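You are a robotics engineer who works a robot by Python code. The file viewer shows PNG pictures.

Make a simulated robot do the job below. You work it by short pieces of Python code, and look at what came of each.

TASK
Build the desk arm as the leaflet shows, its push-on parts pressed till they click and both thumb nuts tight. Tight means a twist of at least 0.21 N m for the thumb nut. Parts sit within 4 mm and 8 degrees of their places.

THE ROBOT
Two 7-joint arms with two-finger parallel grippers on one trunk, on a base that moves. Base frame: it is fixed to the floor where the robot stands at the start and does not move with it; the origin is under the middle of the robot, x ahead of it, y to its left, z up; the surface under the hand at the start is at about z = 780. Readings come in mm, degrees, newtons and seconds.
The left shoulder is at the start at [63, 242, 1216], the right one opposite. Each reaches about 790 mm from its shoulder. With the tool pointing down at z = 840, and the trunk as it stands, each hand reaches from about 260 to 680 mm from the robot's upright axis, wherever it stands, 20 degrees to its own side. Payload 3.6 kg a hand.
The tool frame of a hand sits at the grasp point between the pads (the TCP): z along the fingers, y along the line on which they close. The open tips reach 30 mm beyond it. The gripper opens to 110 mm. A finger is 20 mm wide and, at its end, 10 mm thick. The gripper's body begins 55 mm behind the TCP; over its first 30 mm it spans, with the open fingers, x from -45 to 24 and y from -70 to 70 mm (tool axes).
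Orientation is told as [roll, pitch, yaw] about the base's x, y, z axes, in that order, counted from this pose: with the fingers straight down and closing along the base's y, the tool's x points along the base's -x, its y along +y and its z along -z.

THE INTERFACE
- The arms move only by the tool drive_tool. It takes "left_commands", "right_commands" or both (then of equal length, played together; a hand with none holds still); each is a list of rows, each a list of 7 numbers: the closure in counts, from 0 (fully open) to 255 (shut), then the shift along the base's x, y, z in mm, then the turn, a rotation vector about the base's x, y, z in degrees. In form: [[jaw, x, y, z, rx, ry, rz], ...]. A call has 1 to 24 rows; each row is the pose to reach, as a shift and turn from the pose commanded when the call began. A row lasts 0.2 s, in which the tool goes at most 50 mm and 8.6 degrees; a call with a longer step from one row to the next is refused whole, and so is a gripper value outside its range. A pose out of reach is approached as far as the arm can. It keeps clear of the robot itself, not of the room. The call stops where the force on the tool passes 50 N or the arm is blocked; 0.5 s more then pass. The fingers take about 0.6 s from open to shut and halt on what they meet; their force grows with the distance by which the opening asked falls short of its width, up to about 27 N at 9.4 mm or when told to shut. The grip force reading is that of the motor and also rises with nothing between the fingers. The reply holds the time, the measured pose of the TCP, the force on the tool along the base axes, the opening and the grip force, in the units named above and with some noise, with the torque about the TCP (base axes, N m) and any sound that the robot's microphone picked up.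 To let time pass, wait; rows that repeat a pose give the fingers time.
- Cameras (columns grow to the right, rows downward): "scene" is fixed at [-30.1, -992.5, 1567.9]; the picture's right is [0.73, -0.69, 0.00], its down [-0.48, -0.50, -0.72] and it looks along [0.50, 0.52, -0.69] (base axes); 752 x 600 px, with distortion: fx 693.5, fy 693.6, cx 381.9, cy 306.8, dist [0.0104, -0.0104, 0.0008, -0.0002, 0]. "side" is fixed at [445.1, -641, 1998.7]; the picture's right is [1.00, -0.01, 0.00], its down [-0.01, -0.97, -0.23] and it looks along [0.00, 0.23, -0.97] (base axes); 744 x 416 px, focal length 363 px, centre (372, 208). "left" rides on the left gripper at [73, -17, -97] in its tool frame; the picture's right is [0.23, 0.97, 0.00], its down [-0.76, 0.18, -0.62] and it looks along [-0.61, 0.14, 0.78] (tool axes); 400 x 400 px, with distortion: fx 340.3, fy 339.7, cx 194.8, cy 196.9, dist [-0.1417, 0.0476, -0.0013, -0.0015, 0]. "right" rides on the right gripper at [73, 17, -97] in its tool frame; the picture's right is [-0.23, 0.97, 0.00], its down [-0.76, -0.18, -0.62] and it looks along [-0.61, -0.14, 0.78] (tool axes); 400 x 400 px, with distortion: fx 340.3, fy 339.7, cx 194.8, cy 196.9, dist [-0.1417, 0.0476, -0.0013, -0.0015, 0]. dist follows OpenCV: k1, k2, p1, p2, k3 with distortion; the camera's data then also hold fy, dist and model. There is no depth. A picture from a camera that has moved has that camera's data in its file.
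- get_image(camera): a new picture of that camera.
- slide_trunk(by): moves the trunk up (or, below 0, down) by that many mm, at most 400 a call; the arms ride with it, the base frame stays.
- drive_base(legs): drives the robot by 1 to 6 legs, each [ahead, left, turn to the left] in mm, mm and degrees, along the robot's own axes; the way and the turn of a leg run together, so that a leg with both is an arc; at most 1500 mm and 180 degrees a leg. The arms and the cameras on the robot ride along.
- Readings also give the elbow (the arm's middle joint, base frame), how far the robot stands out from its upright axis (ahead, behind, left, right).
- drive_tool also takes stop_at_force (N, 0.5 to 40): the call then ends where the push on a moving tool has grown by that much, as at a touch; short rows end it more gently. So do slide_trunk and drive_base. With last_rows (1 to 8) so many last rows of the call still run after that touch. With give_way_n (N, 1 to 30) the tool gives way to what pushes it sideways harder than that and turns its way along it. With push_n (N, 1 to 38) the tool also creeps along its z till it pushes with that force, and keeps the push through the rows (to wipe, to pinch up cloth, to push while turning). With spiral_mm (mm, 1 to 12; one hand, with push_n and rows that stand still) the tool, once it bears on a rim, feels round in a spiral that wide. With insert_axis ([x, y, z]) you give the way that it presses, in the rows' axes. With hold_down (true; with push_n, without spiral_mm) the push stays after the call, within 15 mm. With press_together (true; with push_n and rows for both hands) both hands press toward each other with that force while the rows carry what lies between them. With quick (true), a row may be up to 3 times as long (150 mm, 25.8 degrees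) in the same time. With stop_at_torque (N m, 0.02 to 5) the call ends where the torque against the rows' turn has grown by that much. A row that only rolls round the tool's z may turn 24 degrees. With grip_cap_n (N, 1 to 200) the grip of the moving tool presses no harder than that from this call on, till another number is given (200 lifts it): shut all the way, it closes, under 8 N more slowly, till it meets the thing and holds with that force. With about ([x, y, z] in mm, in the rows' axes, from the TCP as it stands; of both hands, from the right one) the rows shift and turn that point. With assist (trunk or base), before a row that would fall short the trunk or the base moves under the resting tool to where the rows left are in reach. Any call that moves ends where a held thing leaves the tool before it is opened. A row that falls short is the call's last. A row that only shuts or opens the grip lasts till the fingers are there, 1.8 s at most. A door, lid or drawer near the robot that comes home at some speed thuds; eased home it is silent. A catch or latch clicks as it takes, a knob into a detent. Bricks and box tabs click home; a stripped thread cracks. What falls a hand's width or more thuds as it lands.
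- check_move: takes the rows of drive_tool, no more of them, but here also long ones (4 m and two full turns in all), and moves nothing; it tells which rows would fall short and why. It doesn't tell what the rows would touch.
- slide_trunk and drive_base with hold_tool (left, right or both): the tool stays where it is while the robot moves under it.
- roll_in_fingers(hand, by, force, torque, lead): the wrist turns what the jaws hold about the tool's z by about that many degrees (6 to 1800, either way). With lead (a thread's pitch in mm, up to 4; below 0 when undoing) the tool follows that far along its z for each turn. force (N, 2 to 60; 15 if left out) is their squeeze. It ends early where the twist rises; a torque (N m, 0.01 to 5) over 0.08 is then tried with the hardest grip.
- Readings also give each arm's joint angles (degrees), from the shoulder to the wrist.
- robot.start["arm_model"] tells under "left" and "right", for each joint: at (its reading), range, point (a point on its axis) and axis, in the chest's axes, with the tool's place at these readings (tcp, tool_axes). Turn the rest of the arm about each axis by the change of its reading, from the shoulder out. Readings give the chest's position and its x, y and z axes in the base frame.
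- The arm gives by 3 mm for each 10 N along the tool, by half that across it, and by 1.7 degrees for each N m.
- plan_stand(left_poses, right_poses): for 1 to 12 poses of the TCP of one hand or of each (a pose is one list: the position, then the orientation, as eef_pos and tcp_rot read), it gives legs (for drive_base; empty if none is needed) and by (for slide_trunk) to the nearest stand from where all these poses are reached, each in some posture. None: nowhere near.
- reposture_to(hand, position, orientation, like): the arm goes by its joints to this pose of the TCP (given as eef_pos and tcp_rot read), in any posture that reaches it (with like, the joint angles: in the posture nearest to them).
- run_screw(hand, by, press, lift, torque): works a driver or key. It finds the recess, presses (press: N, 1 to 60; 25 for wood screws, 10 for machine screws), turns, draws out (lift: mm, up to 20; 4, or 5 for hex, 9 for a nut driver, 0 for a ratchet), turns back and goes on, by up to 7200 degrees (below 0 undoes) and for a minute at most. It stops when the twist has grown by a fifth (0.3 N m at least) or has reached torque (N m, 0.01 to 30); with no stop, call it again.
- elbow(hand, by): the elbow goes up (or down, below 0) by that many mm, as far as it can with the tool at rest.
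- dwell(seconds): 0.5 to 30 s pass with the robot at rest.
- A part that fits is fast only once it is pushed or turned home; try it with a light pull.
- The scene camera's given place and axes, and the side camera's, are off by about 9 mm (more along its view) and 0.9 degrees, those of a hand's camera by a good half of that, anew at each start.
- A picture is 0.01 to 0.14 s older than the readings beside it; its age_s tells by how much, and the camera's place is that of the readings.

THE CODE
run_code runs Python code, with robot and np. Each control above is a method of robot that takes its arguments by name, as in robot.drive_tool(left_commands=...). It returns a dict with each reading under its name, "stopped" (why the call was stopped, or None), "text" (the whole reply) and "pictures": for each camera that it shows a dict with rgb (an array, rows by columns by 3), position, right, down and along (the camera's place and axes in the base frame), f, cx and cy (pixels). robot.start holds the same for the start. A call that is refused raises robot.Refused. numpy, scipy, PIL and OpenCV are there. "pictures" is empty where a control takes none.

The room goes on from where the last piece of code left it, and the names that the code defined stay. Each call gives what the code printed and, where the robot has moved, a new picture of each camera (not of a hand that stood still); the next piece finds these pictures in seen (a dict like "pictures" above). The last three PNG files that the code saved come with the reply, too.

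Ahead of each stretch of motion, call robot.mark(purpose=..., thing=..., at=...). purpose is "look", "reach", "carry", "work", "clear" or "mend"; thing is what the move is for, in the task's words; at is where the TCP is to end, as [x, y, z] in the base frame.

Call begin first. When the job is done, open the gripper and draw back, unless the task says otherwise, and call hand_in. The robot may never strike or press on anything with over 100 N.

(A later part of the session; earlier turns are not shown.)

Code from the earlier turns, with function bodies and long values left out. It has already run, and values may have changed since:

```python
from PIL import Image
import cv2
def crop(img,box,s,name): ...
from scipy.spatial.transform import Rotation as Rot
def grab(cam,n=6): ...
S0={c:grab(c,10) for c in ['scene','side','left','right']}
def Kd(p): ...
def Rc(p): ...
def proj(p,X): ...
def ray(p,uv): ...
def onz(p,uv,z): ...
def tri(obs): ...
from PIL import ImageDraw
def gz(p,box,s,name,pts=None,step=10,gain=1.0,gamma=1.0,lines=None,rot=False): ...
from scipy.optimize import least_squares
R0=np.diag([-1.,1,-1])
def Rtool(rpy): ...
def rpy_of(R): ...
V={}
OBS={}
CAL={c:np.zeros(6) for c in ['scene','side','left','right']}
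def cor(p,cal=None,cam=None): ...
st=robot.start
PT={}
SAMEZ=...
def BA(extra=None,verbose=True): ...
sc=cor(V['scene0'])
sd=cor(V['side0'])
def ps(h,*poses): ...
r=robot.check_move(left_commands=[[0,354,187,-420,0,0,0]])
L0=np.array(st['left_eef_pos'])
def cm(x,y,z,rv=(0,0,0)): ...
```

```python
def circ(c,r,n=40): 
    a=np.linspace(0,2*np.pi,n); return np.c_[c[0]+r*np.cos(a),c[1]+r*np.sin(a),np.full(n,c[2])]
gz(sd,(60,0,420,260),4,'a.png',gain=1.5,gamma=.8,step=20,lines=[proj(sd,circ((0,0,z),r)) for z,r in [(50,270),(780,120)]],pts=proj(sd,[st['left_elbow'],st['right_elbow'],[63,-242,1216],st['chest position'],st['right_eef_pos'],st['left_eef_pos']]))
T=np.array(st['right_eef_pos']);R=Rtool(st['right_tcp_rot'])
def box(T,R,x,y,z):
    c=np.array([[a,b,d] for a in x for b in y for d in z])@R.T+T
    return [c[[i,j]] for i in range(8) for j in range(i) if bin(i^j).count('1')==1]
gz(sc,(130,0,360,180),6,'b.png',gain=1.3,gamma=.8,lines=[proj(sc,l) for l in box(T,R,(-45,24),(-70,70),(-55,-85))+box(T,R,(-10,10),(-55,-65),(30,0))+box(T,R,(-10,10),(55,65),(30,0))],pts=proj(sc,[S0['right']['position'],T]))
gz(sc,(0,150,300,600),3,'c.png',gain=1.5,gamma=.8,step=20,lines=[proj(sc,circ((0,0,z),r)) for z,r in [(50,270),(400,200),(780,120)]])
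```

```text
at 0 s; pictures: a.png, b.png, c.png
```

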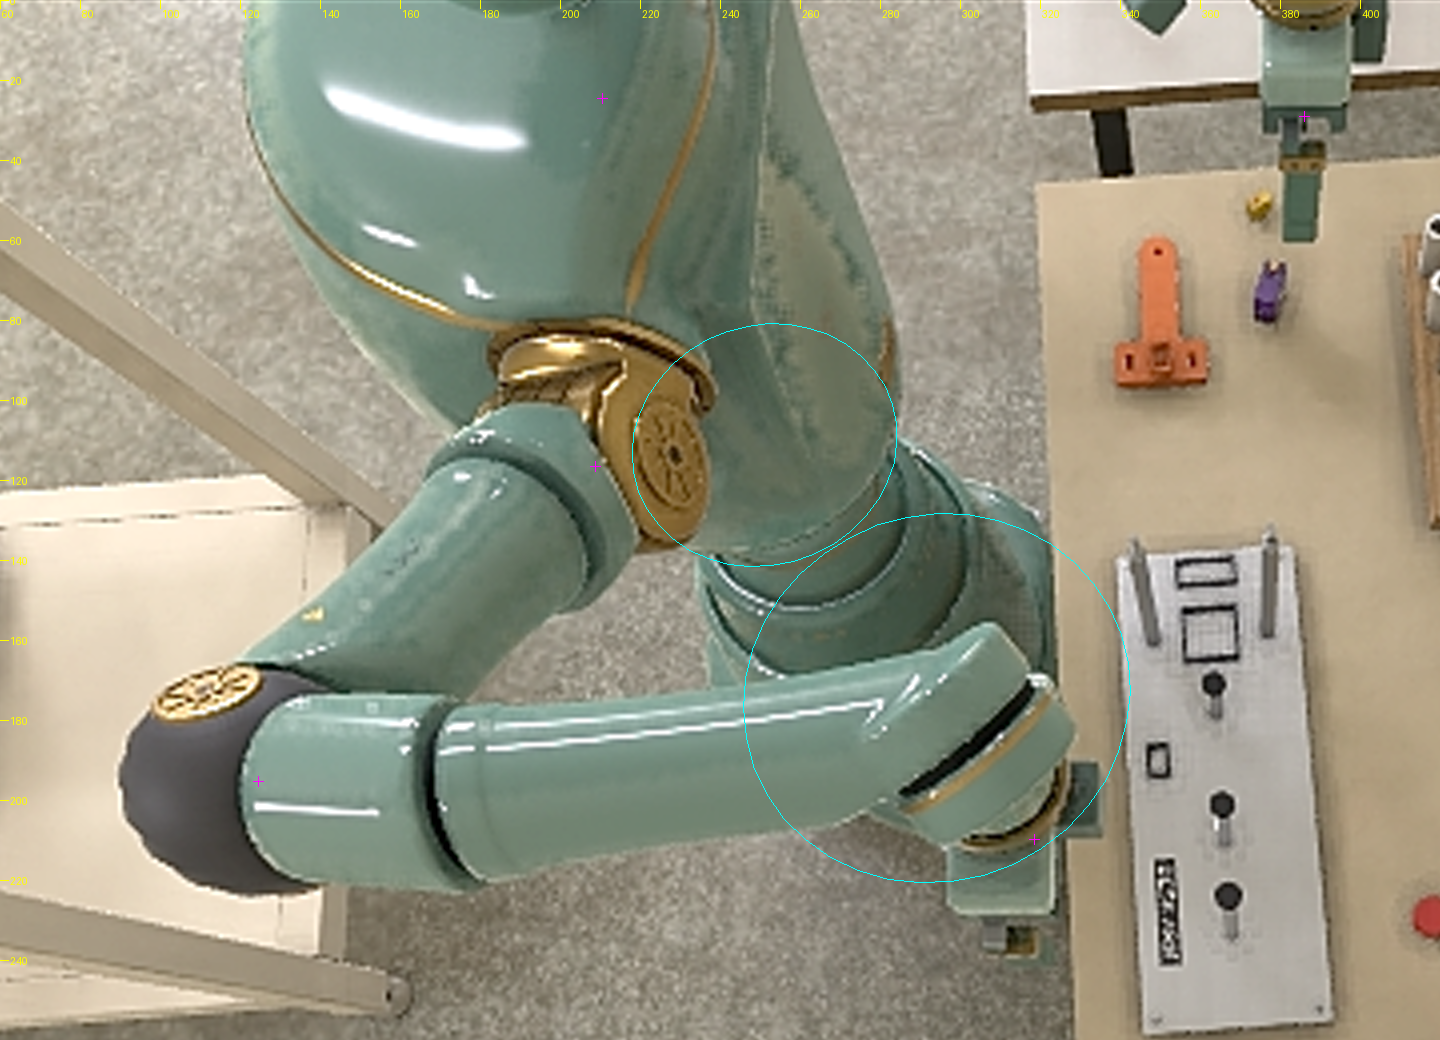

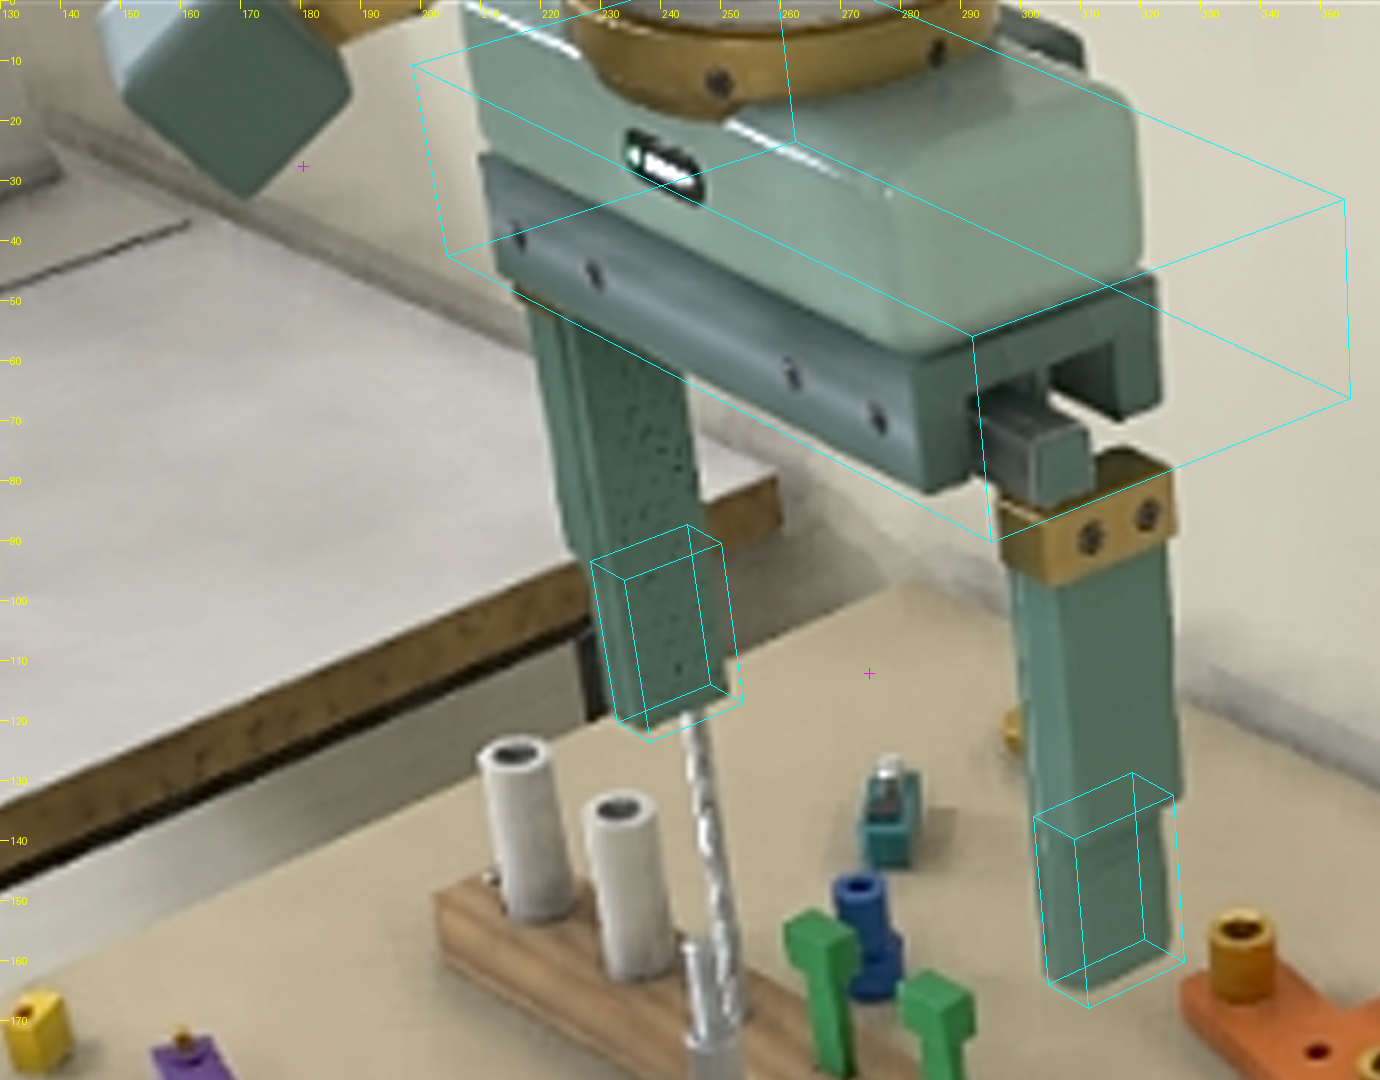

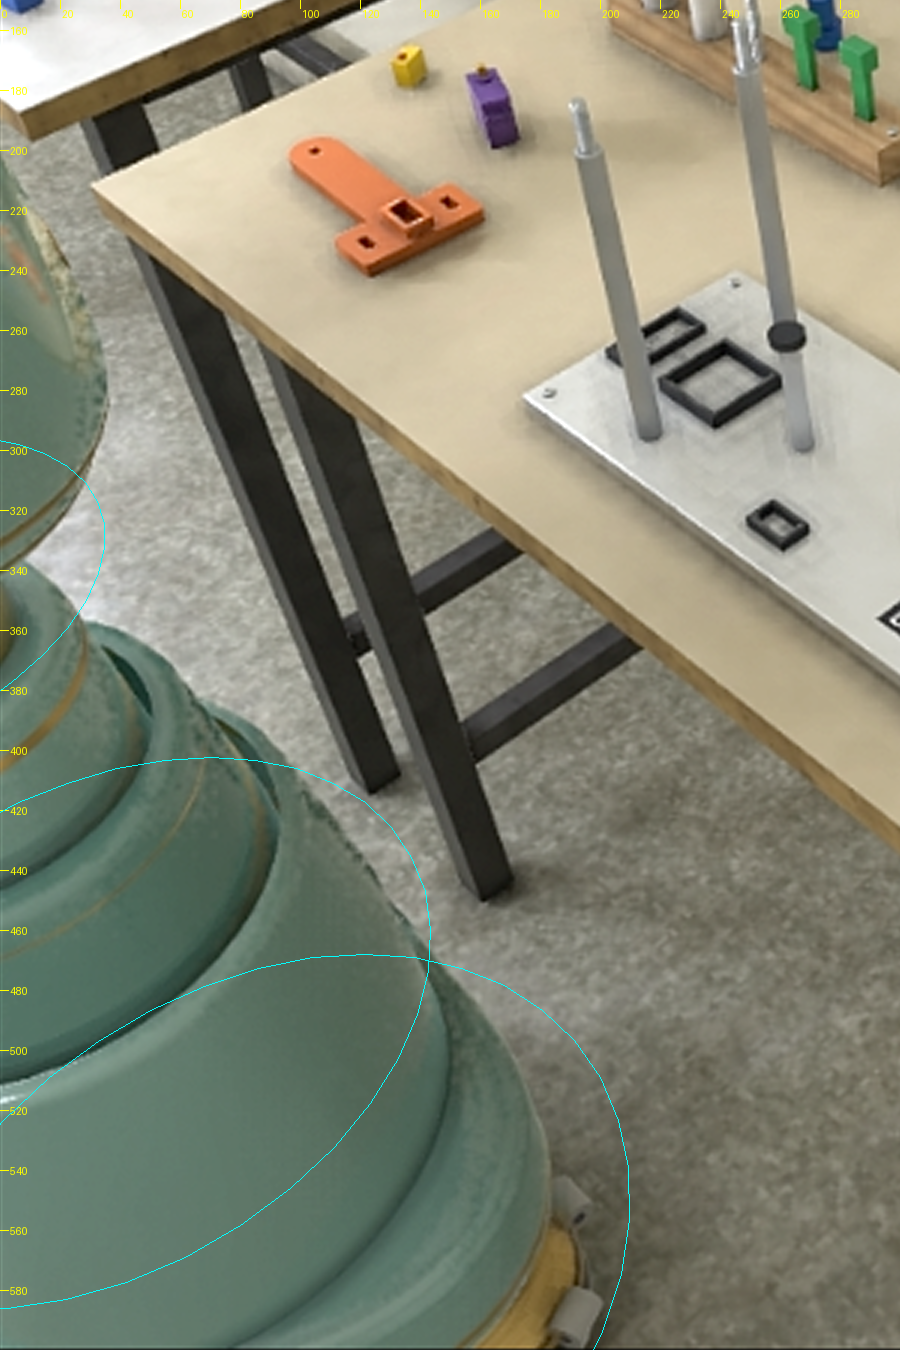

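```python
AM=robot.start['arm_model']
def rotm(a,t):
    a=np.array(a,float);a/=np.linalg.norm(a);c,s=np.cos(t),np.sin(t)
    K=np.array([[0,-a[2],a[1]],[a[2],0,-a[0]],[-a[1],a[0],0]]);return np.eye(3)+s*K+(1-c)*K@K
def fk(h,q,full=False):
    m=AM[h];R=np.eye(3);t=np.zeros(3);pts=[];ax=[]
    for i in range(7):
        p=np.array(m['point'][i]);pts.append(R@p+t);ax.append(R@np.array(m['axis'][i]))
        Ri=rotm(m['axis'][i],np.radians(q[i]-m['at'][i]))
        t=R@(p-Ri@p)+t;R=R@Ri
    T=R@np.array(m['tcp'])+t;Rt=R@np.array(m['tool_axes']).T
    return (T,Rt,np.array(pts),np.array(ax)) if full else (T,Rt)
for h in ['left','right']:
    T,Rt,pts,ax=fk(h,np.zeros(7),True);print(h,T,'\n',Rt,'\n',np.c_[pts,ax])
for i in range(5):
    r=robot.get_image(camera='right'); print(r.keys() if i==0 else '', r['pictures']['right']['position'],r['pictures']['right']['along'])
print(r['text'])
```

```text
left [  19.74  241.72 -789.83] 
 [[-1.  0.  0.]
 [-0.  1. -0.]
 [-0. -0. -1.]] 
 [[  19.4   173.9     0.2     0.     -1.      0.  ]
 [  19.35  242.      0.1     1.      0.      0.  ]
 [  19.45  241.94  -93.42   -0.      0.      1.  ]
 [  48.73  241.88 -311.83    0.     -1.      0.  ]
 [  19.61  241.8  -403.98   -0.      0.      1.  ]
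 [  19.68  241.73 -599.82   -0.     -0.87    0.5 ]
 [  19.68  241.73 -654.83   -0.      0.      1.  ]]
right [  19.7  -241.59 -789.71] 
 [[-1.  0.  0.]
 [ 0.  1. -0.]
 [-0. -0. -1.]] 
 [[  19.4  -173.4     0.2     0.     -1.      0.  ]
 [  19.43 -241.4     0.29   -1.     -0.     -0.  ]
 [  19.46 -241.36  -93.35    0.     -0.     -1.  ]
 [  48.73 -241.43 -311.75    0.     -1.      0.  ]
 [  19.68 -241.46 -403.87    0.     -0.     -1.  ]
 [  19.72 -241.54 -599.79    0.     -0.87   -0.5 ]
 [  19.69 -241.55 -654.8     0.     -0.     -1.  ]]
dict_keys(['stopped', 'text', 'taken', 'pictures']) [ 253.  -449.2 1331. ] [ 0.61 -0.14 -0.78]
 [ 253.  -449.2 1331. ] [ 0.61 -0.14 -0.78]
 [ 253.  -449.2 1331. ] [ 0.61 -0.14 -0.78]
 [ 253.  -449.2 1331. ] [ 0.61 -0.14 -0.78]
 [ 253.  -449.2 1331. ] [ 0.61 -0.14 -0.78]
taken
at 0 s; pictures: none, as the robot has not moved
```

```python
Z={h:fk(h,np.zeros(7),True) for h in ['left','right']}
def chest_of(r):
    return np.array(r['chest position'],float),np.array(r['chest axes'],float).T
def chest_guess(x,y,hd,by):
    Rz=rotm([0,0,1],np.radians(hd));p=np.radians(7-by*14/300)
    return np.array([x,y,0])+Rz@np.array([45-0.41*by,0,1218+by]),Rz@rotm([0,1,0],p)
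def wrap(a): return (a+180)%360-180
def ang_about(a,u,v):
    u=u-a*(a@u);v=v-a*(a@v);return np.arctan2(a@np.cross(u,v),u@v)
def dec3(R,a1,a2,a3):
    out=[];v=R@a3
    A=a1@(a3-a2*(a2@a3));B=a1@np.cross(a2,a3);C=a1@v-(a1@a2)*(a2@a3)
    n=np.hypot(A,B)
    if abs(C)>n: return out
    for sg in (1,-1):
        t2=np.arctan2(B,A)+sg*np.arccos(C/n)
        R2=rotm(a2,t2);t1=ang_about(a1,R2@a3,v)
        R3=(rotm(a1,t1)@R2).T@R;e=np.cross(a3,a2);t3=ang_about(a3,e,R3@e)
        out.append(wrap(np.degrees([t1,t2,t3])))
    return out
def ik(h,T,R,ch,step=6,margin=2):
    cp,cR=ch;T=cR.T@(np.array(T,float)-cp);R=cR.T@R
    T0,Rt0,pts,ax=Z[h];ax=ax/np.linalg.norm(ax,axis=1,keepdims=True)
    S=pts[1];W0=pts[5];E0=pts[3];W=T-190*R[:,2];d=np.linalg.norm(W-S)
    qs=np.arange(18,144.1,0.05);c,s=np.cos(np.radians(qs)),np.sin(np.radians(qs));f=W0-E0
    ws=(E0-S)+np.outer(c,f)+np.outer(s,np.cross(ax[3],f));ds=np.linalg.norm(ws,axis=1)
    if d>ds.max() or d<ds.min(): return [],d
    i=np.argmin(abs(ds-d));q4=qs[i];w=ws[i]/ds[i];n=(W-S)/d
    cr=np.cross(w,n);Rr=rotm(cr,np.arctan2(np.linalg.norm(cr),w@n))
    e=Rr@(E0-S);Rr=rotm(n,ang_about(n,e,cR.T@np.array([0,0,1.])))@Rr
    rg=np.array(AM[h]['range']);out=[]
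    for psi in np.arange(-180,180,step):
        Rs=rotm(n,np.radians(psi*(-1 if h=='left' else 1)))@Rr
        for a in dec3(Rs,*ax[:3]):
            for b in dec3((Rs@rotm(ax[3],np.radians(q4))).T@R@Rt0.T,*ax[4:]):
                q=np.r_[a,q4,b]
                m=np.minimum(q-rg[:,0],rg[:,1]-q).min()
                if m>=margin: out.append((psi,q,cp+cR@(S+Rs@(E0-S)),m))
    return out,d
def showik(h,T,R,ch,br=None,step=12):
    o,d=ik(h,T,R,ch,step);print(h,np.round(T),'d=%.0f'%d)
    for psi,q,E,m in o:
        if (br is None or np.sign(q[5])==br) and psi>=-30: print('  ',psi,q.round(0),E.round(0),round(m))
def Rdown(yaw,tilt=0):
    # yaw about base z from the reference pose; tilt>0 swings the fingers toward the camera's side (camera up)
    return rotm([0,0,1],np.radians(yaw))@R0@rotm([0,1,0],np.radians(tilt))
ch=chest_of(st)
showik('left',st['left_eef_pos'],Rtool(st['left_tcp_rot']),ch)
ch=chest_guess(70,-130,0,-120)
print(Rdown(94,35))
showik('right',[404,-180,827],Rdown(94,35),ch)
showik('left',[404,-180,827],Rdown(94,35),ch)
showik('right',[630,-743,817],Rdown(94,35),ch)
showik('right',[620,-753,817],Rdown(184,35),ch)
```

```text
left [ 474.  -26. 1234.] d=533
   12 [ 153.  -13. -142.   67.  -40.   94. -168.] [ 250.  156. 1452.] 4
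   24 [ 149.   -8. -133.   67.  -52.   97. -162.] [ 269.  177. 1443.] 10
   36 [ 144.   -4. -123.   67.  -64.  101. -158.] [ 288.  195. 1430.] 14
   48 [ 138.   -1. -114.   67.  -77.  107. -155.] [ 306.  209. 1412.] 17
   60 [ 132.    1. -103.   67.  -91.  114. -155.] [ 323.  218. 1390.] 17
   72 [ 126.    2.  -93.   67. -105.  123. -156.] [ 339.  223. 1365.] 16
   72 [ 126.    2.  -93.   67.  160. -123.  109.] [ 339.  223. 1365.] 4
   84 [ 119.    1.  -83.   67. -121.  133. -160.] [ 351.  222. 1339.] 12
   84 [ 119.    1.  -83.   67.  158. -133.  119.] [ 351.  222. 1339.] 6
   96 [ 113.   -0.  -72.   67. -140.  147. -168.] [ 361.  215. 1311.] 4
   96 [ 113.   -0.  -72.   67.  158. -147.  130.] [ 361.  215. 1311.] 6
[[ 0.06 -1.    0.04]
 [-0.82 -0.07 -0.57]
 [ 0.57  0.   -0.82]]
right [ 404 -180  827] d=385
   36 [ 131.  -21. -130.  112.  -86.   82.  169.] [ 443. -241. 1212.] 2
   36 [ 131.  -21. -130.  112.  141.  -82.   36.] [ 443. -241. 1212.] 2
   48 [ 123.  -15. -126.  112.  -98.   94.  169.] [ 467. -270. 1181.] 3
   48 [ 123.  -15. -126.  112.  138.  -94.   45.] [ 467. -270. 1181.] 8
   60 [ 115.   -9. -120.  112. -111.  108.  165.] [ 483. -296. 1144.] 7
   60 [ 115.   -9. -120.  112.  138. -108.   54.] [ 483. -296. 1144.] 14
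   72 [ 106.   -5. -114.  112. -125.  122.  159.] [ 492. -317. 1101.] 13
   72 [ 106.   -5. -114.  112.  140. -122.   64.] [ 492. -317. 1101.] 18
   84 [  97.   -2. -107.  112. -143.  140.  148.] [ 492. -334. 1056.] 21
   84 [  97.   -2. -107.  112.  145. -140.   76.] [ 492. -334. 1056.] 19
left [ 404 -180  827] d=302
   24 [ 138.  -12. -144.  131.  155.   27.  132.] [ 442.   29. 1250.] 3
   24 [ 138.  -12. -144.  131.  -11.  -27.  -34.] [ 442.   29. 1250.] 3
   36 [ 132.   -4. -139.  131.   11.  -26.  -63.] [ 465.   71. 1225.] 8
   48 [ 124.    4. -133.  131.   33.  -29.  -89.] [ 481.  111. 1191.] 13
   60 [ 116.   10. -127.  131. -150.   36.   54.] [ 489.  145. 1150.] 13
   60 [ 116.   10. -127.  131.   48.  -36. -108.] [ 489.  145. 1150.] 13
   72 [ 107.   16. -119.  131. -145.   45.   37.] [ 490.  174. 1104.] 13
   72 [ 107.   16. -119.  131.   58.  -45. -120.] [ 490.  174. 1104.] 13
   84 [  97.   20. -110.  131. -144.   55.   23.] [ 483.  195. 1055.] 13
   84 [  97.   20. -110.  131.   65.  -55. -128.] [ 483.  195. 1055.] 13
   96 [  86.   23. -100.  131. -146.   66.   11.] [ 467.  208. 1004.] 13
   96 [  86.   23. -100.  131.   70.  -66. -133.] [ 467.  208. 1004.] 13
   108 [  75.   24.  -90.  131. -150.   77.   -1.] [445. 213. 955.] 13
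   108 [  75.   24.  -90.  131.   73.  -77. -138.] [445. 213. 955.] 13
   120 [  63.   23.  -79.  131. -156.   88.  -13.] [417. 208. 909.] 8
   120 [  63.   23.  -79.  131.   76.  -88. -141.] [417. 208. 909.] 13
   132 [  52.   20.  -69.  131.   78.  -99. -144.] [384. 194. 868.] 13
   144 [  42.   16.  -61.  131.   79. -110. -147.] [347. 172. 834.] 13
   156 [  33.   10.  -53.  131.   80. -121. -149.] [309. 143. 809.] 13
   168 [  25.    3.  -46.  131.   81. -132. -152.] [271. 108. 793.] 13
right [ 630 -743  817] d=526
   12 [-54. 145.  -2.  70. -85.  46.  97.] [ 427. -553. 1170.] 2
   12 [-54. 145.  -2.  70. 119. -46. -59.] [ 427. -553. 1170.] 2
   24 [-54. 138.   8.  70. -98.  54.  97.] [ 410. -577. 1161.] 9
   24 [-54. 138.   8.  70. 110. -54. -55.] [ 410. -577. 1161.] 9
   36 [ -56.  132.   20.   70. -111.   63.   94.] [ 393. -598. 1146.] 10
   36 [-56. 132.  20.  70. 103. -63. -52.] [ 393. -598. 1146.] 10
   48 [ -61.  126.   34.   70. -123.   71.   90.] [ 378. -615. 1126.] 5
   48 [-61. 126.  34.  70.  97. -71. -50.] [ 378. -615. 1126.] 5
   60 [ 111.   59. -130.   70. -134.   80.   85.] [ 363. -628. 1102.] 17
   60 [ 111.   59. -130.   70.   91.  -80.  -50.] [ 363. -628. 1102.] 17
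   72 [  99.   62. -109.   70. -146.   88.   79.] [ 351. -635. 1074.] 18
   72 [  99.   62. -109.   70.   86.  -88.  -50.] [ 351. -635. 1074.] 38
   84 [  85.   63.  -86.   70. -158.   96.   71.] [ 342. -637. 1045.] 6
   84 [ 85.  63. -86.  70.  80. -96. -51.] [ 342. -637. 1045.] 61
   96 [  71.   62.  -64.   70.   74. -102.  -53.] [ 336. -633. 1015.] 62
   108 [  60.   58.  -45.   70.   68. -108.  -55.] [ 333. -624.  986.] 56
   120 [  53.   52.  -29.   70.   60. -113.  -59.] [ 334. -610.  959.] 51
   132 [ 50.  46. -16.  70. 154. 116.  38.] [ 339. -592.  934.] 10
   132 [  50.   46.  -16.   70.   52. -116.  -64.] [ 339. -592.  934.] 48
   144 [ 48.  40.  -5.  70. 143. 118.  30.] [ 346. -570.  914.] 21
   144 [  48.   40.   -5.   70.   42. -118.  -71.] [ 346. -570.  914.] 46
   156 [ 48.  33.   5.  70. 133. 117.  23.] [ 357. -545.  899.] 31
   156 [  48.   33.    5.   70.   32. -117.  -78.] [ 357. -545.  899.] 47
   168 [ 49.  27.  14.  70. 124. 115.  17.] [ 370. -519.  890.] 40
   168 [  49.   27.   14.   70.   20. -115.  -86.] [ 370. -519.  890.] 49
right [ 620 -753  817] d=523
   -24 [ 124.   34.  143.   71.   71.   54. -125.] [ 423. -561. 1163.] 4
   -24 [124.  34. 143.  71. -81. -54.  83.] [ 423. -561. 1163.] 4
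   -12 [ -51.  140.  -30.   71.   62.   45. -121.] [ 402. -582. 1172.] 7
   -12 [-51. 140. -30.  71. -94. -45.  83.] [ 402. -582. 1172.] 7
   0 [ -47.  134.  -22.   71.   51.   37. -114.] [ 378. -603. 1176.] 13
   0 [ -47.  134.  -22.   71. -110.  -37.   85.] [ 378. -603. 1176.] 13
   12 [ -44.  128.  -15.   71.   35.   31. -103.] [ 354. -622. 1172.] 19
   12 [ -44.  128.  -15.   71. -129.  -31.   93.] [ 354. -622. 1172.] 19
   24 [-42. 121.  -7.  71.  13.  26. -87.] [ 330. -640. 1163.] 24
   24 [ -42.  121.   -7.   71. -154.  -26.  106.] [ 330. -640. 1163.] 10
   36 [-41. 115.   3.  71. -14.  25. -68.] [ 307. -654. 1148.] 25
   48 [-44. 108.  15.  71. -40.  28. -52.] [ 286. -666. 1127.] 22
   48 [-44. 108.  15.  71. 155. -28. 143.] [ 286. -666. 1127.] 9
   60 [-55. 102.  36.  71. -61.  34. -42.] [ 268. -673. 1103.] 11
   60 [-55. 102.  36.  71. 136. -34. 156.] [ 268. -673. 1103.] 11
   60 [ 125.   78. -144.   71.  -61.   34.  -42.] [ 268. -673. 1103.] 3
   60 [ 125.   78. -144.   71.  136.  -34.  156.] [ 268. -673. 1103.] 3
   72 [  92.   82. -102.   71.  -79.   41.  -37.] [ 254. -676. 1075.] 45
   72 [  92.   82. -102.   71.  123.  -41.  164.] [ 254. -676. 1075.] 8
   84 [ 51.  80. -51.  71. -93.  50. -36.] [ 245. -675. 1045.] 67
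   84 [ 51.  80. -51.  71. 113. -50. 170.] [ 245. -675. 1045.] 2
   96 [  32.   75.  -23.   71. -106.   58.  -38.] [ 240. -669. 1015.] 58
   108 [  27.   68.   -8.   71. -118.   67.  -41.] [ 240. -660.  985.] 46
   120 [  26.   62.    3.   71. -129.   75.  -46.] [ 246. -646.  957.] 35
   132 [  28.   55.   12.   71. -141.   84.  -52.] [ 256. -630.  933.] 23
   144 [  30.   48.   19.   71. -152.   92.  -59.] [ 271. -611.  912.] 12
at 0 s; pictures: none, as the robot has not moved
```

```python
OBST=[((356,-195,790),(356,-195,1005),8),((455,-187,790),(455,-187,1005),8),((411,-261,790),(411,-261,872),10),((419,-373,790),(419,-373,922),10),((425,-451,790),(425,-451,970),10),((612,54,800),(612,54,953),4)]
def segd(a,b,c,d,n=12):
    a,b,c,d=map(lambda v:np.array(v,float),(a,b,c,d))
    P=a+np.linspace(0,1,n)[:,None]*(b-a);t=np.clip((P-c)@(d-c)/((d-c)@(d-c)),0,1)
    return np.linalg.norm(P-(c+t[:,None]*(d-c)),axis=1).min()
def armclear(h,q,ch):
    T,R,pts,ax=fk(h,q,True);P=pts@ch[1].T+ch[0]
    c=min(min(segd(P[1],P[3],a,b)-r-60,segd(P[3],P[5],a,b)-r-52) for a,b,r in OBST)
    return min(c,P[3][2]-65-785)
def best(h,T,R,ch,br=-1,n=3,pr=True):
    o,d=ik(h,T,R,ch,6)
    o=[(psi,q,E,m,armclear(h,q,ch)) for psi,q,E,m in o if (br is None or np.sign(q[5])==br) and -30<=psi]
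    if pr:
        print(h,np.round(T),'d=%.0f'%d,'psi',[int(x[0]) for x in o][:1],[int(x[0]) for x in o][-1:])
        for x in sorted(o,key=lambda x:-min(x[4]/3,x[3]))[:n]: print('    ',x[0],x[1].round(0),x[2].round(0),'m%.0f c%.0f'%(x[3],x[4]))
    return o
Rm=Rdown(94,50);G=np.array([405,-191,816]);Tm=G-18*Rm[:,2]
for s_ in [(80,-40,0,-120),(60,0,0,-120),(40,40,0,-120),(30,80,0,-120),(70,-40,15,-120),(70,0,15,-120)]:
    ch=chest_guess(*s_);print(s_)
    best('right',Tm,Rm,ch,n=2); best('right',np.array([630,-753,806])-18*Rm[:,2],Rm,ch,n=1)
```

```text
(80, -40, 0, -120)
right [ 404. -177.  828.] d=351 psi [36] [78]
     42 [ 123.  -14. -134.  120.  141. -100.   51.] [ 480. -186. 1179.] m9 c40
     48 [ 119.  -10. -132.  120.  141. -107.   56.] [ 489. -204. 1163.] m13 c27
right [ 629. -739.  818.] d=550 psi [0] [174]
     60 [ 101.   61. -122.   59.   73.  -76.  -51.] [ 367. -541. 1072.] m25 c62
(60, 0, 0, -120)
right [ 404. -177.  828.] d=337 psi [30] [78]
     42 [ 123.   -6. -138.  123.  135. -101.   50.] [ 470. -190. 1180.] m9 c41
     48 [ 119.   -2. -135.  123.  136. -109.   55.] [ 477. -209. 1163.] m12 c26
right [ 629. -739.  818.] d=589 psi [36] [174]
     42 [  99.   50. -137.   36.   89.  -60.  -67.] [ 388. -467. 1060.] m10 c17
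(40, 40, 0, -120)
right [ 404. -177.  828.] d=328 psi [36] [72]
     48 [ 119.    6. -138.  125.  130. -111.   52.] [ 458. -216. 1164.] m9 c26
     42 [ 123.    2. -141.  125.  129. -103.   48.] [ 454. -196. 1181.] m6 c40
right [ 629. -739.  818.] d=628 psi [] []
(30, 80, 0, -120)
right [ 404. -177.  828.] d=317 psi [42] [72]
     48 [ 120.   14. -141.  128.  125. -112.   50.] [ 443. -221. 1164.] m6 c28
     54 [ 116.   18. -137.  128.  127. -121.   54.] [ 442. -240. 1145.] m10 c15
right [ 629. -739.  818.] d=661 psi [] []
(70, -40, 15, -120)
right [ 404. -177.  828.] d=298 psi [36] [78]
     54 [ 116.    7. -135.  132.  137. -107.   69.] [ 545. -184. 1144.] m12 c31
     48 [ 119.    4. -138.  132.  136. -100.   64.] [ 537. -165. 1163.] m9 c43
right [ 629. -739.  818.] d=537 psi [-30] [174]
     30 [-45. 110.  -2.  65.  82. -56. -47.] [ 418. -501. 1126.] m21 c76
(70, 0, 15, -120)
right [ 404. -177.  828.] d=271 psi [48] [78]
     54 [ 115.   14. -139.  138.  132. -108.   71.] [ 551. -182. 1141.] m6 c32
     60 [ 112.   18. -135.  138.  134. -117.   76.] [ 554. -202. 1121.] m6 c18
right [ 629. -739.  818.] d=564 psi [-30] [174]
     54 [ 100.   81. -126.   53.   72.  -62.  -62.] [ 389. -480. 1074.] m21 c32
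at 0 s; pictures: none, as the robot has not moved
```

```python
from scipy.spatial.transform import Slerp
from scipy.ndimage import gaussian_filter1d
LAST={'r':st}
JAW={'left':0.,'right':0.}
CMD={h:(np.array(st[h+'_eef_pos'],float),Rtool(st[h+'_tcp_rot'])) for h in ['left','right']}
def meas(h,r=None):
    r=r or LAST['r']; return np.array(r[h+'_eef_pos'],float),Rtool(r[h+'_tcp_rot'])
def jaw_of(w): return float(np.clip(255*(1-w/110.),0,255))
def brief(r,hs=('left','right')):
    LAST['r']=r
    for h in hs:
        print(h,'pos',r[h+'_eef_pos'],'rot',r[h+'_tcp_rot'],'F',r[h+'_contact_force'],'Tq',r[h+'_ft_torque'],'w',r[h+'_width'],'g',r[h+'_grasp_force'],'\n   q',r[h+'_joint angles'],'elb',r[h+'_elbow'])
    known={'stopped','text','pictures','time_s','trunk travel left (down, up)','robot x, y, heading','stands out','chest position','chest axes'}
    ex={k:v for k,v in r.items() if k not in known and not any(k==a+b for a in('left_','right_') for b in('eef_pos','tcp_rot','contact_force','ft_torque','width','grasp_force','joint angles','elbow'))}
    print('   t',r.get('time_s'),'stopped',r['stopped'],'chest',r.get('chest position'),ex)
    extra=[l for l in r['text'].split('\n') if l.split(':')[0] not in r]
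    if extra: print('   TEXT',extra)
robot.mark(purpose='reach',thing='stepper motor',at=[544,-176,1124])
r=robot.slide_trunk(by=-110); print(r['text']); LAST['r']=r
```

```text
time_s: 1.9
left_eef_pos: [473.8, -26.5, 1124.7]
left_tcp_rot: [0.1, 0.0, 0.1]
left_contact_force: [0.2, -0.4, 1.1]
left_ft_torque: [0.0, 0.03, 0.0]
left_width: 110.2
left_grasp_force: 0.0
left_joint angles: [138.9, 4.5, -98.8, 77.3, 163.4, -113.7, 108.4]
left_elbow: [359.0, 237.6, 1286.7]
right_eef_pos: [342.7, -467.2, 1111.5]
right_tcp_rot: [-0.4, 2.4, -0.1]
right_contact_force: [0.0, -0.2, 0.2]
right_ft_torque: [0.0, -0.03, 0.02]
right_width: 110.4
right_grasp_force: 0.0
right_joint angles: [33.6, 126.6, -10.4, 110.5, 163.7, -112.9, 47.5]
right_elbow: [64.0, -495.3, 1285.8]
trunk travel left (down, up): [-221.0, 542.0]
robot x, y, heading: [-0.9, 3.1, 0.1]
stands out: [528.0, 270.0, 305.0, 566.0]
chest position: [80.7, 0.0, 1108.4]
chest axes: [[0.9741, 0.0, -0.2262], [0.0001, 1.0, 0.0002], [0.2262, -0.0002, 0.9741]]
the right hand was carried 17.0 mm aside
at 2 s; pictures: scene, right, left, side
```

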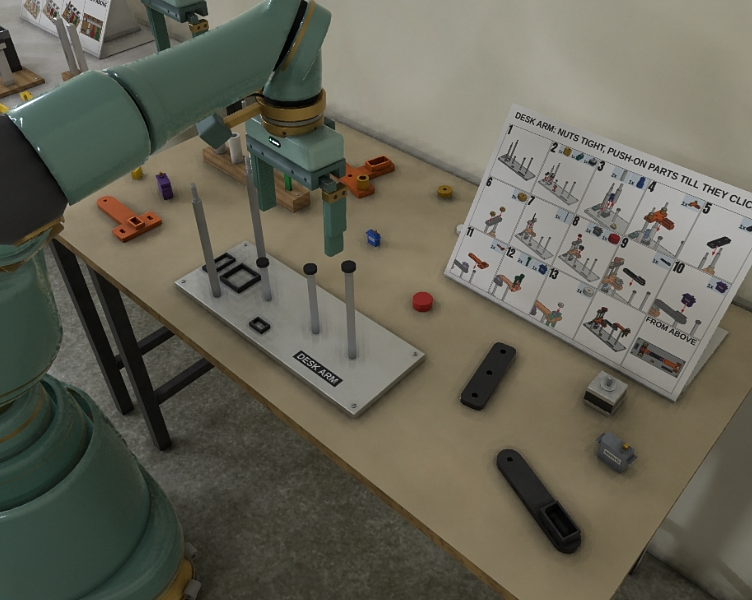

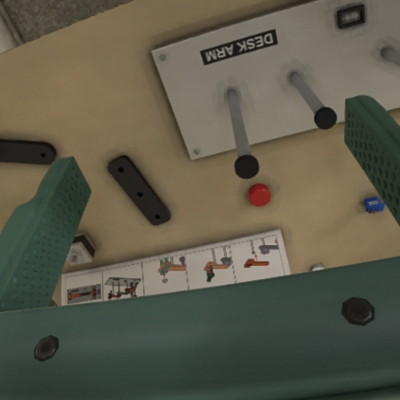

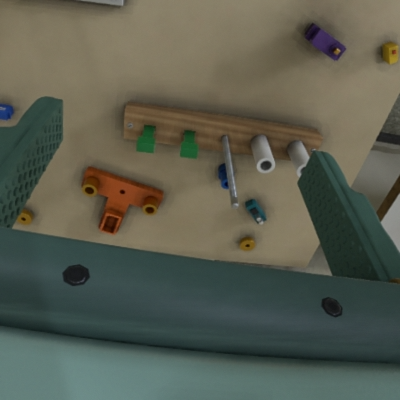

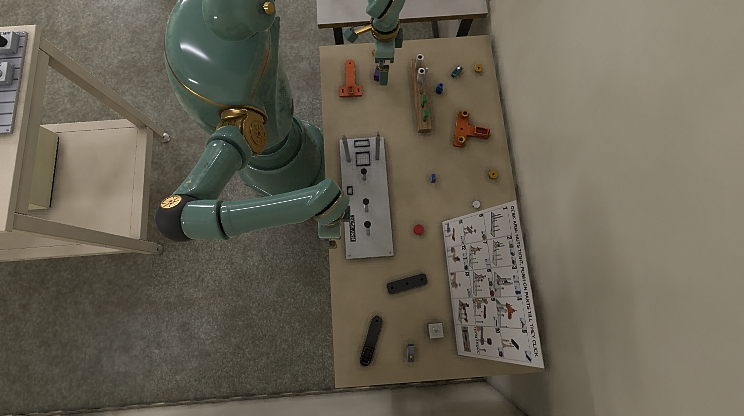

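```python
def keep(name,cam,n=3):
    V[name]=dict(grab(cam,n),cam=cam); return cor(V[name])
keep('left1','left');keep('right1','right');keep('scene1','scene');keep('side1','side')
r=LAST['r']
for h in ['left','right']:
    T,R=meas(h);p=V[h+'1'];print((np.array(p['position'])-T)@R, (Rc(p)@R).round(4).tolist(), p['position'], r['pictures'].keys())
def tiles(view,names,r=12,s=8,name='a.png',gain=1.3,gamma=.85,cols=7,pts=None):
    p=cor(V[view]);ims=[]
    for n in names:
        uv=proj(p,PT[n])[0] if pts is None or n not in pts else np.array(pts[n])
        if not(0<uv[0]<p['rgb'].shape[1] and 0<uv[1]<p['rgb'].shape[0]): continue
        im=gz(p,(uv[0]-r,uv[1]-r,uv[0]+r,uv[1]+r),s,None,pts=[uv],step=0,gain=gain,gamma=gamma)
        ImageDraw.Draw(im).text((2,2),'%s %.1f,%.1f'%(n,*uv),fill=(255,255,0));ims.append(im)
    w=2*r*s;out=Image.new('RGB',(w*min(cols,len(ims)),w*((len(ims)-1)//cols+1)))
    for i,im in enumerate(ims): out.paste(im,(w*(i%cols),w*(i//cols)))
    out.save(name)
def blob(p,uv,r,sign=-1,ch=None,frac=0.5):
    g=p['rgb'].astype(float);g=g.mean(2) if ch is None else g@np.array(ch,float)
    s=6;uv=np.array(uv,float)
    for it in range(3):
        M=np.array([[s,0,-(uv[0]-r)*s],[0,s,-(uv[1]-r)*s]]);n=int(2*r*s)+1
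        a=cv2.warpAffine(g,M,(n,n),flags=cv2.INTER_CUBIC,borderMode=cv2.BORDER_REPLICATE)*sign
        yy,xx=np.mgrid[:n,:n];rr=np.hypot(xx-r*s,yy-r*s)/s
        bg=np.median(a[(rr>0.8*r)&(rr<r)]);pk=np.percentile(a[rr<0.6*r],97)
        m=((a>bg+frac*(pk-bg))&(rr<r)).astype(np.uint8)
        k,lab,stt,cen=cv2.connectedComponentsWithStats(m)
        if k<2: return None
        i=1+np.argmax(stt[1:,4]/(1+np.hypot(*(cen[1:]-r*s).T)/(s*r*.5))**2)
        uv=uv-r+cen[i]/s
    return uv
def auto(view,spec):
    p=cor(V[view]);o=OBS.setdefault(view,{})
    for n,(rad,sign) in spec.items():
        uv=proj(p,PT[n])[0];d=(PT[n]-p['position'])@p['along']
        u=blob(p,uv,max(3.5,rad*p['f']/d),sign)
        if u is not None: o[n]=tuple(u);print(n,u.round(1),(u-uv).round(1),end='; ')
    print()
auto('right1',dict(tp1=(8,-1),tp2=(8,-1),tp3=(8,-1),uaH=(8,-1)))
auto('left1',dict(carH=(8,-1),carR=(9,-1),carL=(9,-1),sp2=(9,-1),nutL=(7,-1),nutR=(6,-1),rkR=(6,1),pursp=(7,1)))
tiles('right1',['sNR','sFR','cNR','cFR','lNR','lFR','lNL','lFL','p2','p3','red','tp1','tp2','tp3','uaH'],name='a.png')
ims=[]
for h,cs in [('left',[(62,99),(62,139),(314,150),(297,183)]),('right',[(73,156),(91,190),(345,99),(344,141)])]:
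    for c in cs: ims.append(gz(V[h+'1'],(c[0]-20,c[1]-20,c[0]+20,c[1]+20),10,None,step=5,gain=1.5,gamma=.8))
out=Image.new('RGB',(1600,800))
for i,im in enumerate(ims): out.paste(im,(400*(i%4),400*(i//4)))
out.save('b.png')
gz(V['scene1'],(170,0,400,270),5,'c.png',gain=1.3,gamma=.8)
```

```text
[ 73.43 -15.4  -96.83] [[0.2245, 0.9745, 0.0014], [-0.7613, 0.1763, -0.6239], [-0.6083, 0.139, 0.7815]] [ 400.4  -42.2 1221.5] dict_keys([])
[ 72.29  16.5  -97.88] [[-0.2268, 0.9739, -0.0015], [-0.7614, -0.1783, -0.6232], [-0.6073, -0.1402, 0.782]] [ 274.6 -449.9 1212.2] dict_keys([])
tp1 [120.4 169.4] [0.6 0.1]; tp2 [139.5 194.1] [0.5 0.2]; tp3 [157.1 216.3] [0.6 0.1]; uaH [ 42.6 154.8] [0.9 0.2]; 
carH [122.  191.5] [0.1 0.2]; carR [ 89.  190.1] [0.4 0.1]; carL [149.4 209.6] [0. 0.]; sp2 [265.5 165. ] [-0.4  0.6]; nutL [247.2 245.2] [-0.3 -0.4]; nutR [ 23.1 218.6] [ 0.7 -0.1]; rkR [130.8 124.7] [1.4 0.6]; pursp [337.8  50.4] [0.5 0.5];
at 2 s; pictures: a.png, b.png, c.png
```

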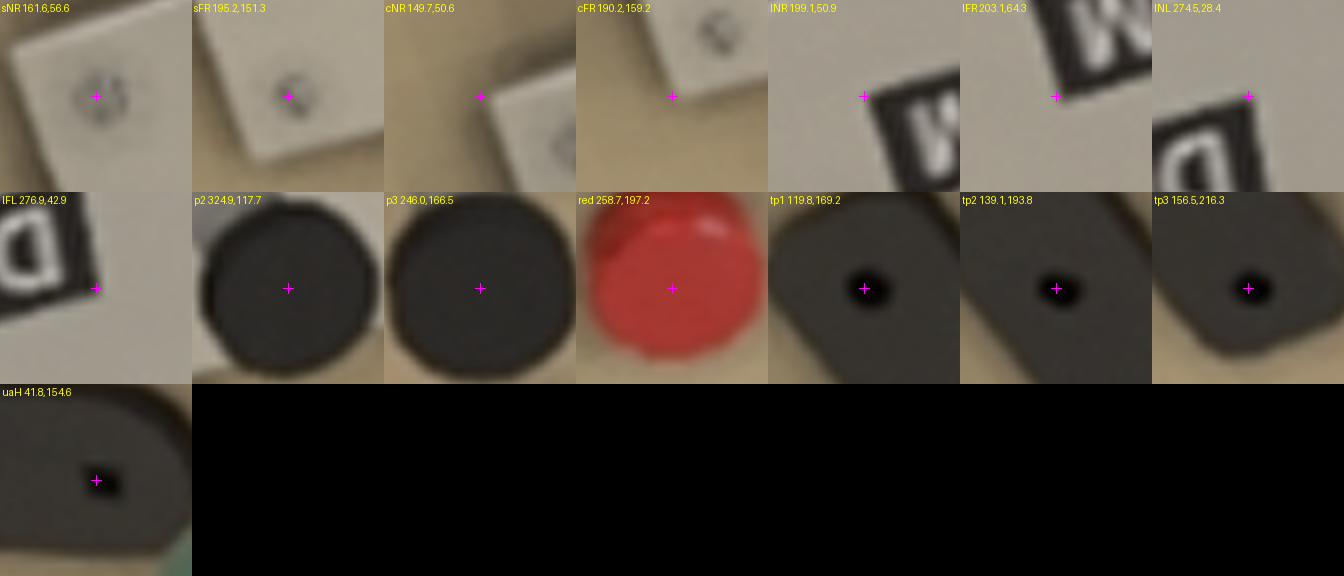

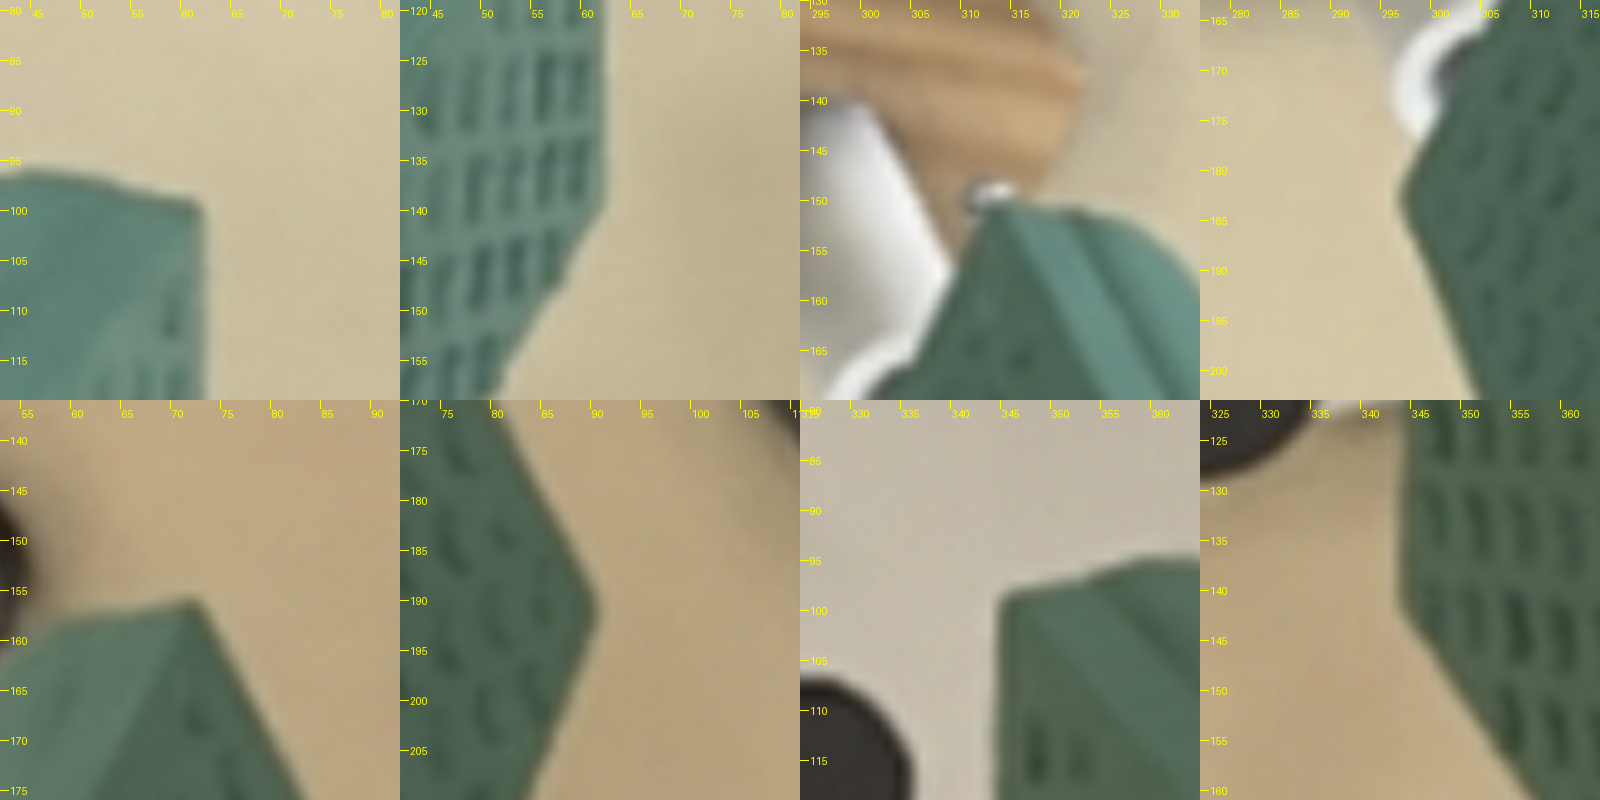

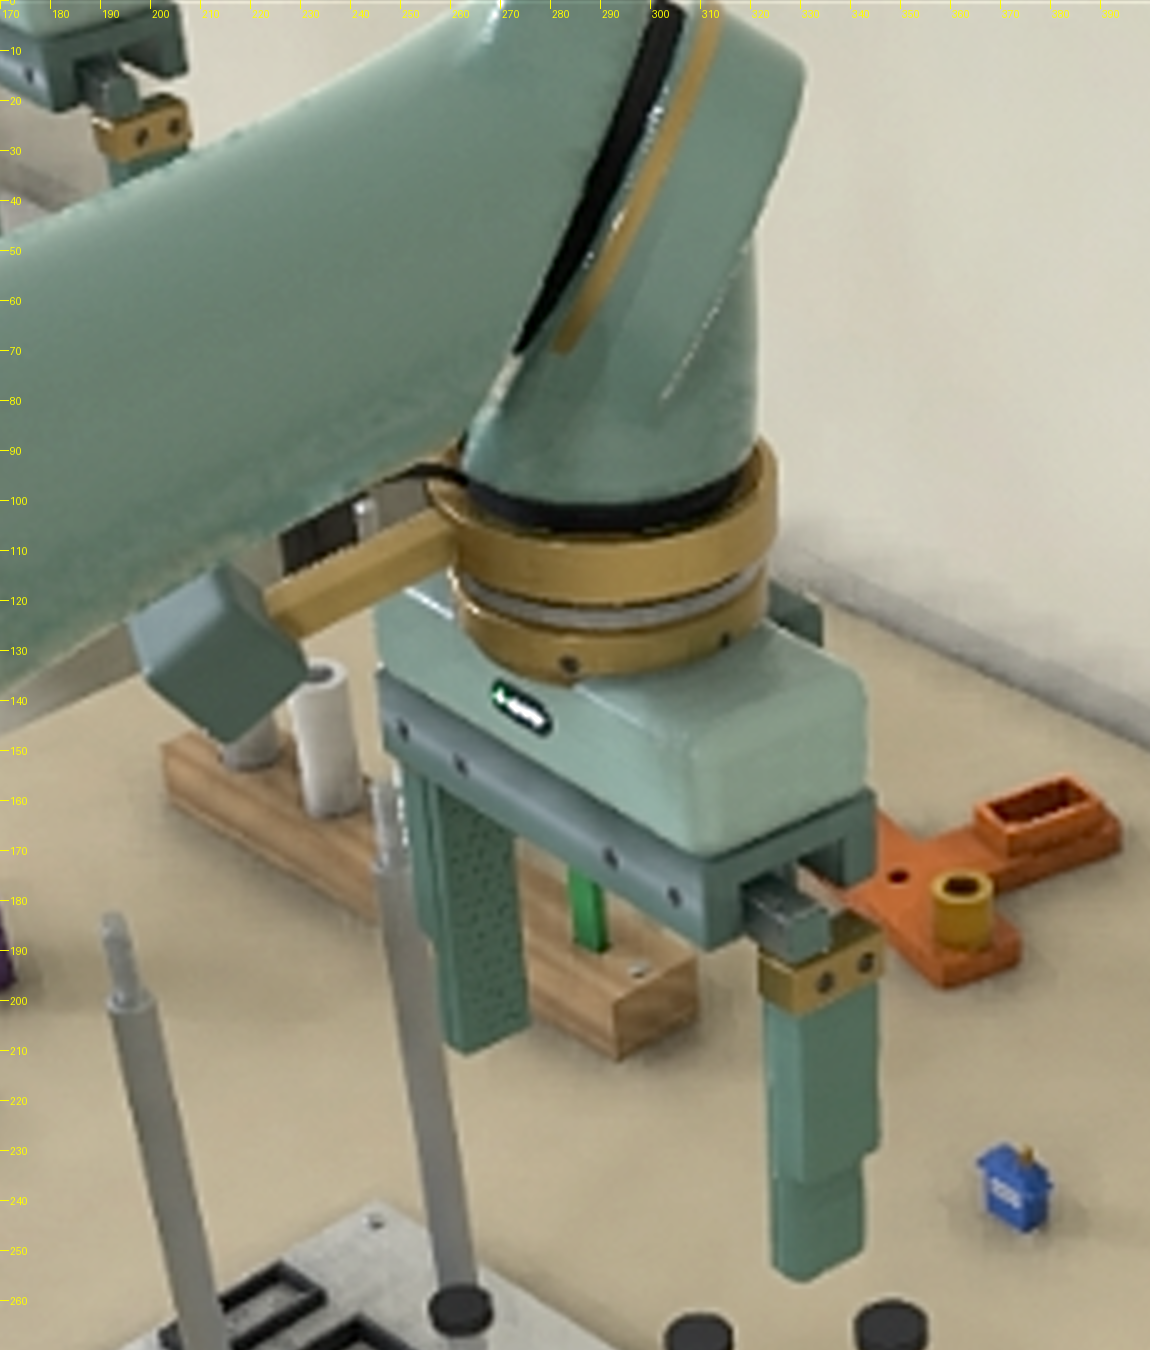

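```python
OBS['right1'].update(sNR=(162.2,56.8),sFR=(195.8,151.6),cNR=(150.6,50.8),cFR=(190.9,159.8),lNR=(199.5,50.9),lFR=(203.5,65),lNL=(274.7,28.3),lFL=(277.3,43.3),p2=(325.3,118.2),p3=(246.2,167.1),red=(259.2,197.3))
del OBS['left1']['rkR']
def mount(h):
    s=1 if h=='left' else -1;a=np.radians(13);t=np.radians(38.6)
    rad=np.array([np.cos(a),-s*np.sin(a),0]);al=-rad*np.sin(t)+np.array([0,0,np.cos(t)]);ri=np.array([s*np.sin(a),np.cos(a),0])
    return 75*rad+[0,0,-97],np.array([ri,np.cross(al,ri),al])
def toolcam(h,cal=None):
    c,Rm=mount(h);p=dict(V[h+'0']);p['position']=c;p['right'],p['down'],p['along']=Rm
    return cor(p,cal)
def tcp_from(p,h=None):
    h=h or p['cam'];c,Rm=mount(h);R=Rc(p).T@Rm
    return np.array(p['position'])-R@c,R
FING={'left':[((1,-1),(62.5,99.0)),((-1,-1),(62.3,139.3)),((1,1),(313.6,149.6)),((-1,1),(296.7,183))],
      'right':[((1,-1),(72.9,155.5)),((-1,-1),(91,190.8)),((1,1),(344.8,98.2)),((-1,1),(343.8,141.2))]}
WX=9.0
def extra(P,cal):
    r=[]
    for h in FING:
        p=toolcam(h,cal[h]);X=[[s[0]*WX,s[1]*55.1,30] for s,uv in FING[h]]
        r.append((proj(p,X)-[uv for s,uv in FING[h]]).ravel()/0.8)
    return np.concatenate(r)
for WX in (9.0,9.5):
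    s=BA(extra);print(WX,s.cost,extra(PT,CAL))
for n in ['rAt','rBt','tp1','tp3','carL','carR','cNL','cNR','cFR','p1','p2','p3','mot','nutL','nutR','ydot']: print(n,PT[n].round(1))
print(np.linalg.norm(PT['tp1']-PT['tp3']),np.linalg.norm(PT['carL']-PT['carR']),np.linalg.norm(PT['cNL']-PT['cNR']),np.linalg.norm(PT['cFR']-PT['cNR']))
```

```text
scene0 rms 0.10 {}
side0 rms 0.16 {}
left0 rms 0.15 {}
right0 rms 0.16 {}
right1 rms 0.14 {}
left1 rms 0.18 {}
{'scene': array([-0.77,  9.95,  4.83,  0.53,  0.27,  0.3 ]), 'side': array([-1.46, -5.21, 15.21, -0.63, -0.3 , -0.25]), 'left': array([ 2.  ,  1.69, -2.08, -0.4 ,  0.06,  0.38]), 'right': array([-4.45, -0.75,  9.32, -0.06, -0.25,  0.09])}
9.0 37.5976167096849 [-0.48  1.56 -0.   -1.51 -0.45  1.23  1.16 -1.45  0.29  0.44 -0.6  -1.98  0.13  1.89  0.06 -0.81]
scene0 rms 0.10 {}
side0 rms 0.16 {}
left0 rms 0.15 {}
right0 rms 0.16 {}
right1 rms 0.14 {}
left1 rms 0.17 {}
{'scene': array([-1.12, 10.12,  4.87,  0.55,  0.29,  0.31]), 'side': array([-1.87, -5.18, 15.2 , -0.63, -0.28, -0.24]), 'left': array([ 2.08,  1.58, -2.27, -0.44,  0.04,  0.39]), 'right': array([-4.5 , -0.84,  9.18, -0.09, -0.25,  0.12])}
9.5 30.45422099338834 [-0.38  0.39  0.13 -0.15 -0.12  0.15  0.43 -0.42 -0.15 -0.59  0.17 -0.76  0.03  0.5  -0.09  0.56]
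rAt [ 358.6 -194.8 1003.6]
rBt [ 456.6 -187.  1003.4]
tp1 [ 502.4 -627.1  789.4]
tp3 [ 598.5 -601.2  789.4]
carL [766.3 -29.6 813. ]
carR [ 747.  -127.3  813. ]
cNL [ 325.2 -118.2  790.9]
cNR [ 354.5 -534.7  790.8]
cFR [ 508.5 -523.7  790.9]
p1 [ 412.9 -261.   869.8]
p2 [ 420.7 -373.5  920.4]
p3 [ 426.1 -452.1  968.8]
mot [ 631.6 -755.3  830.1]
nutL [832.4 160.7 793.7]
nutR [ 855.4 -247.8  793.7]
ydot [449.1 231.2 800.4]
99.47699830207497 99.57236709693157 417.4672468746487 154.4348597759021
at 2 s; pictures: none, as the robot has not moved
```

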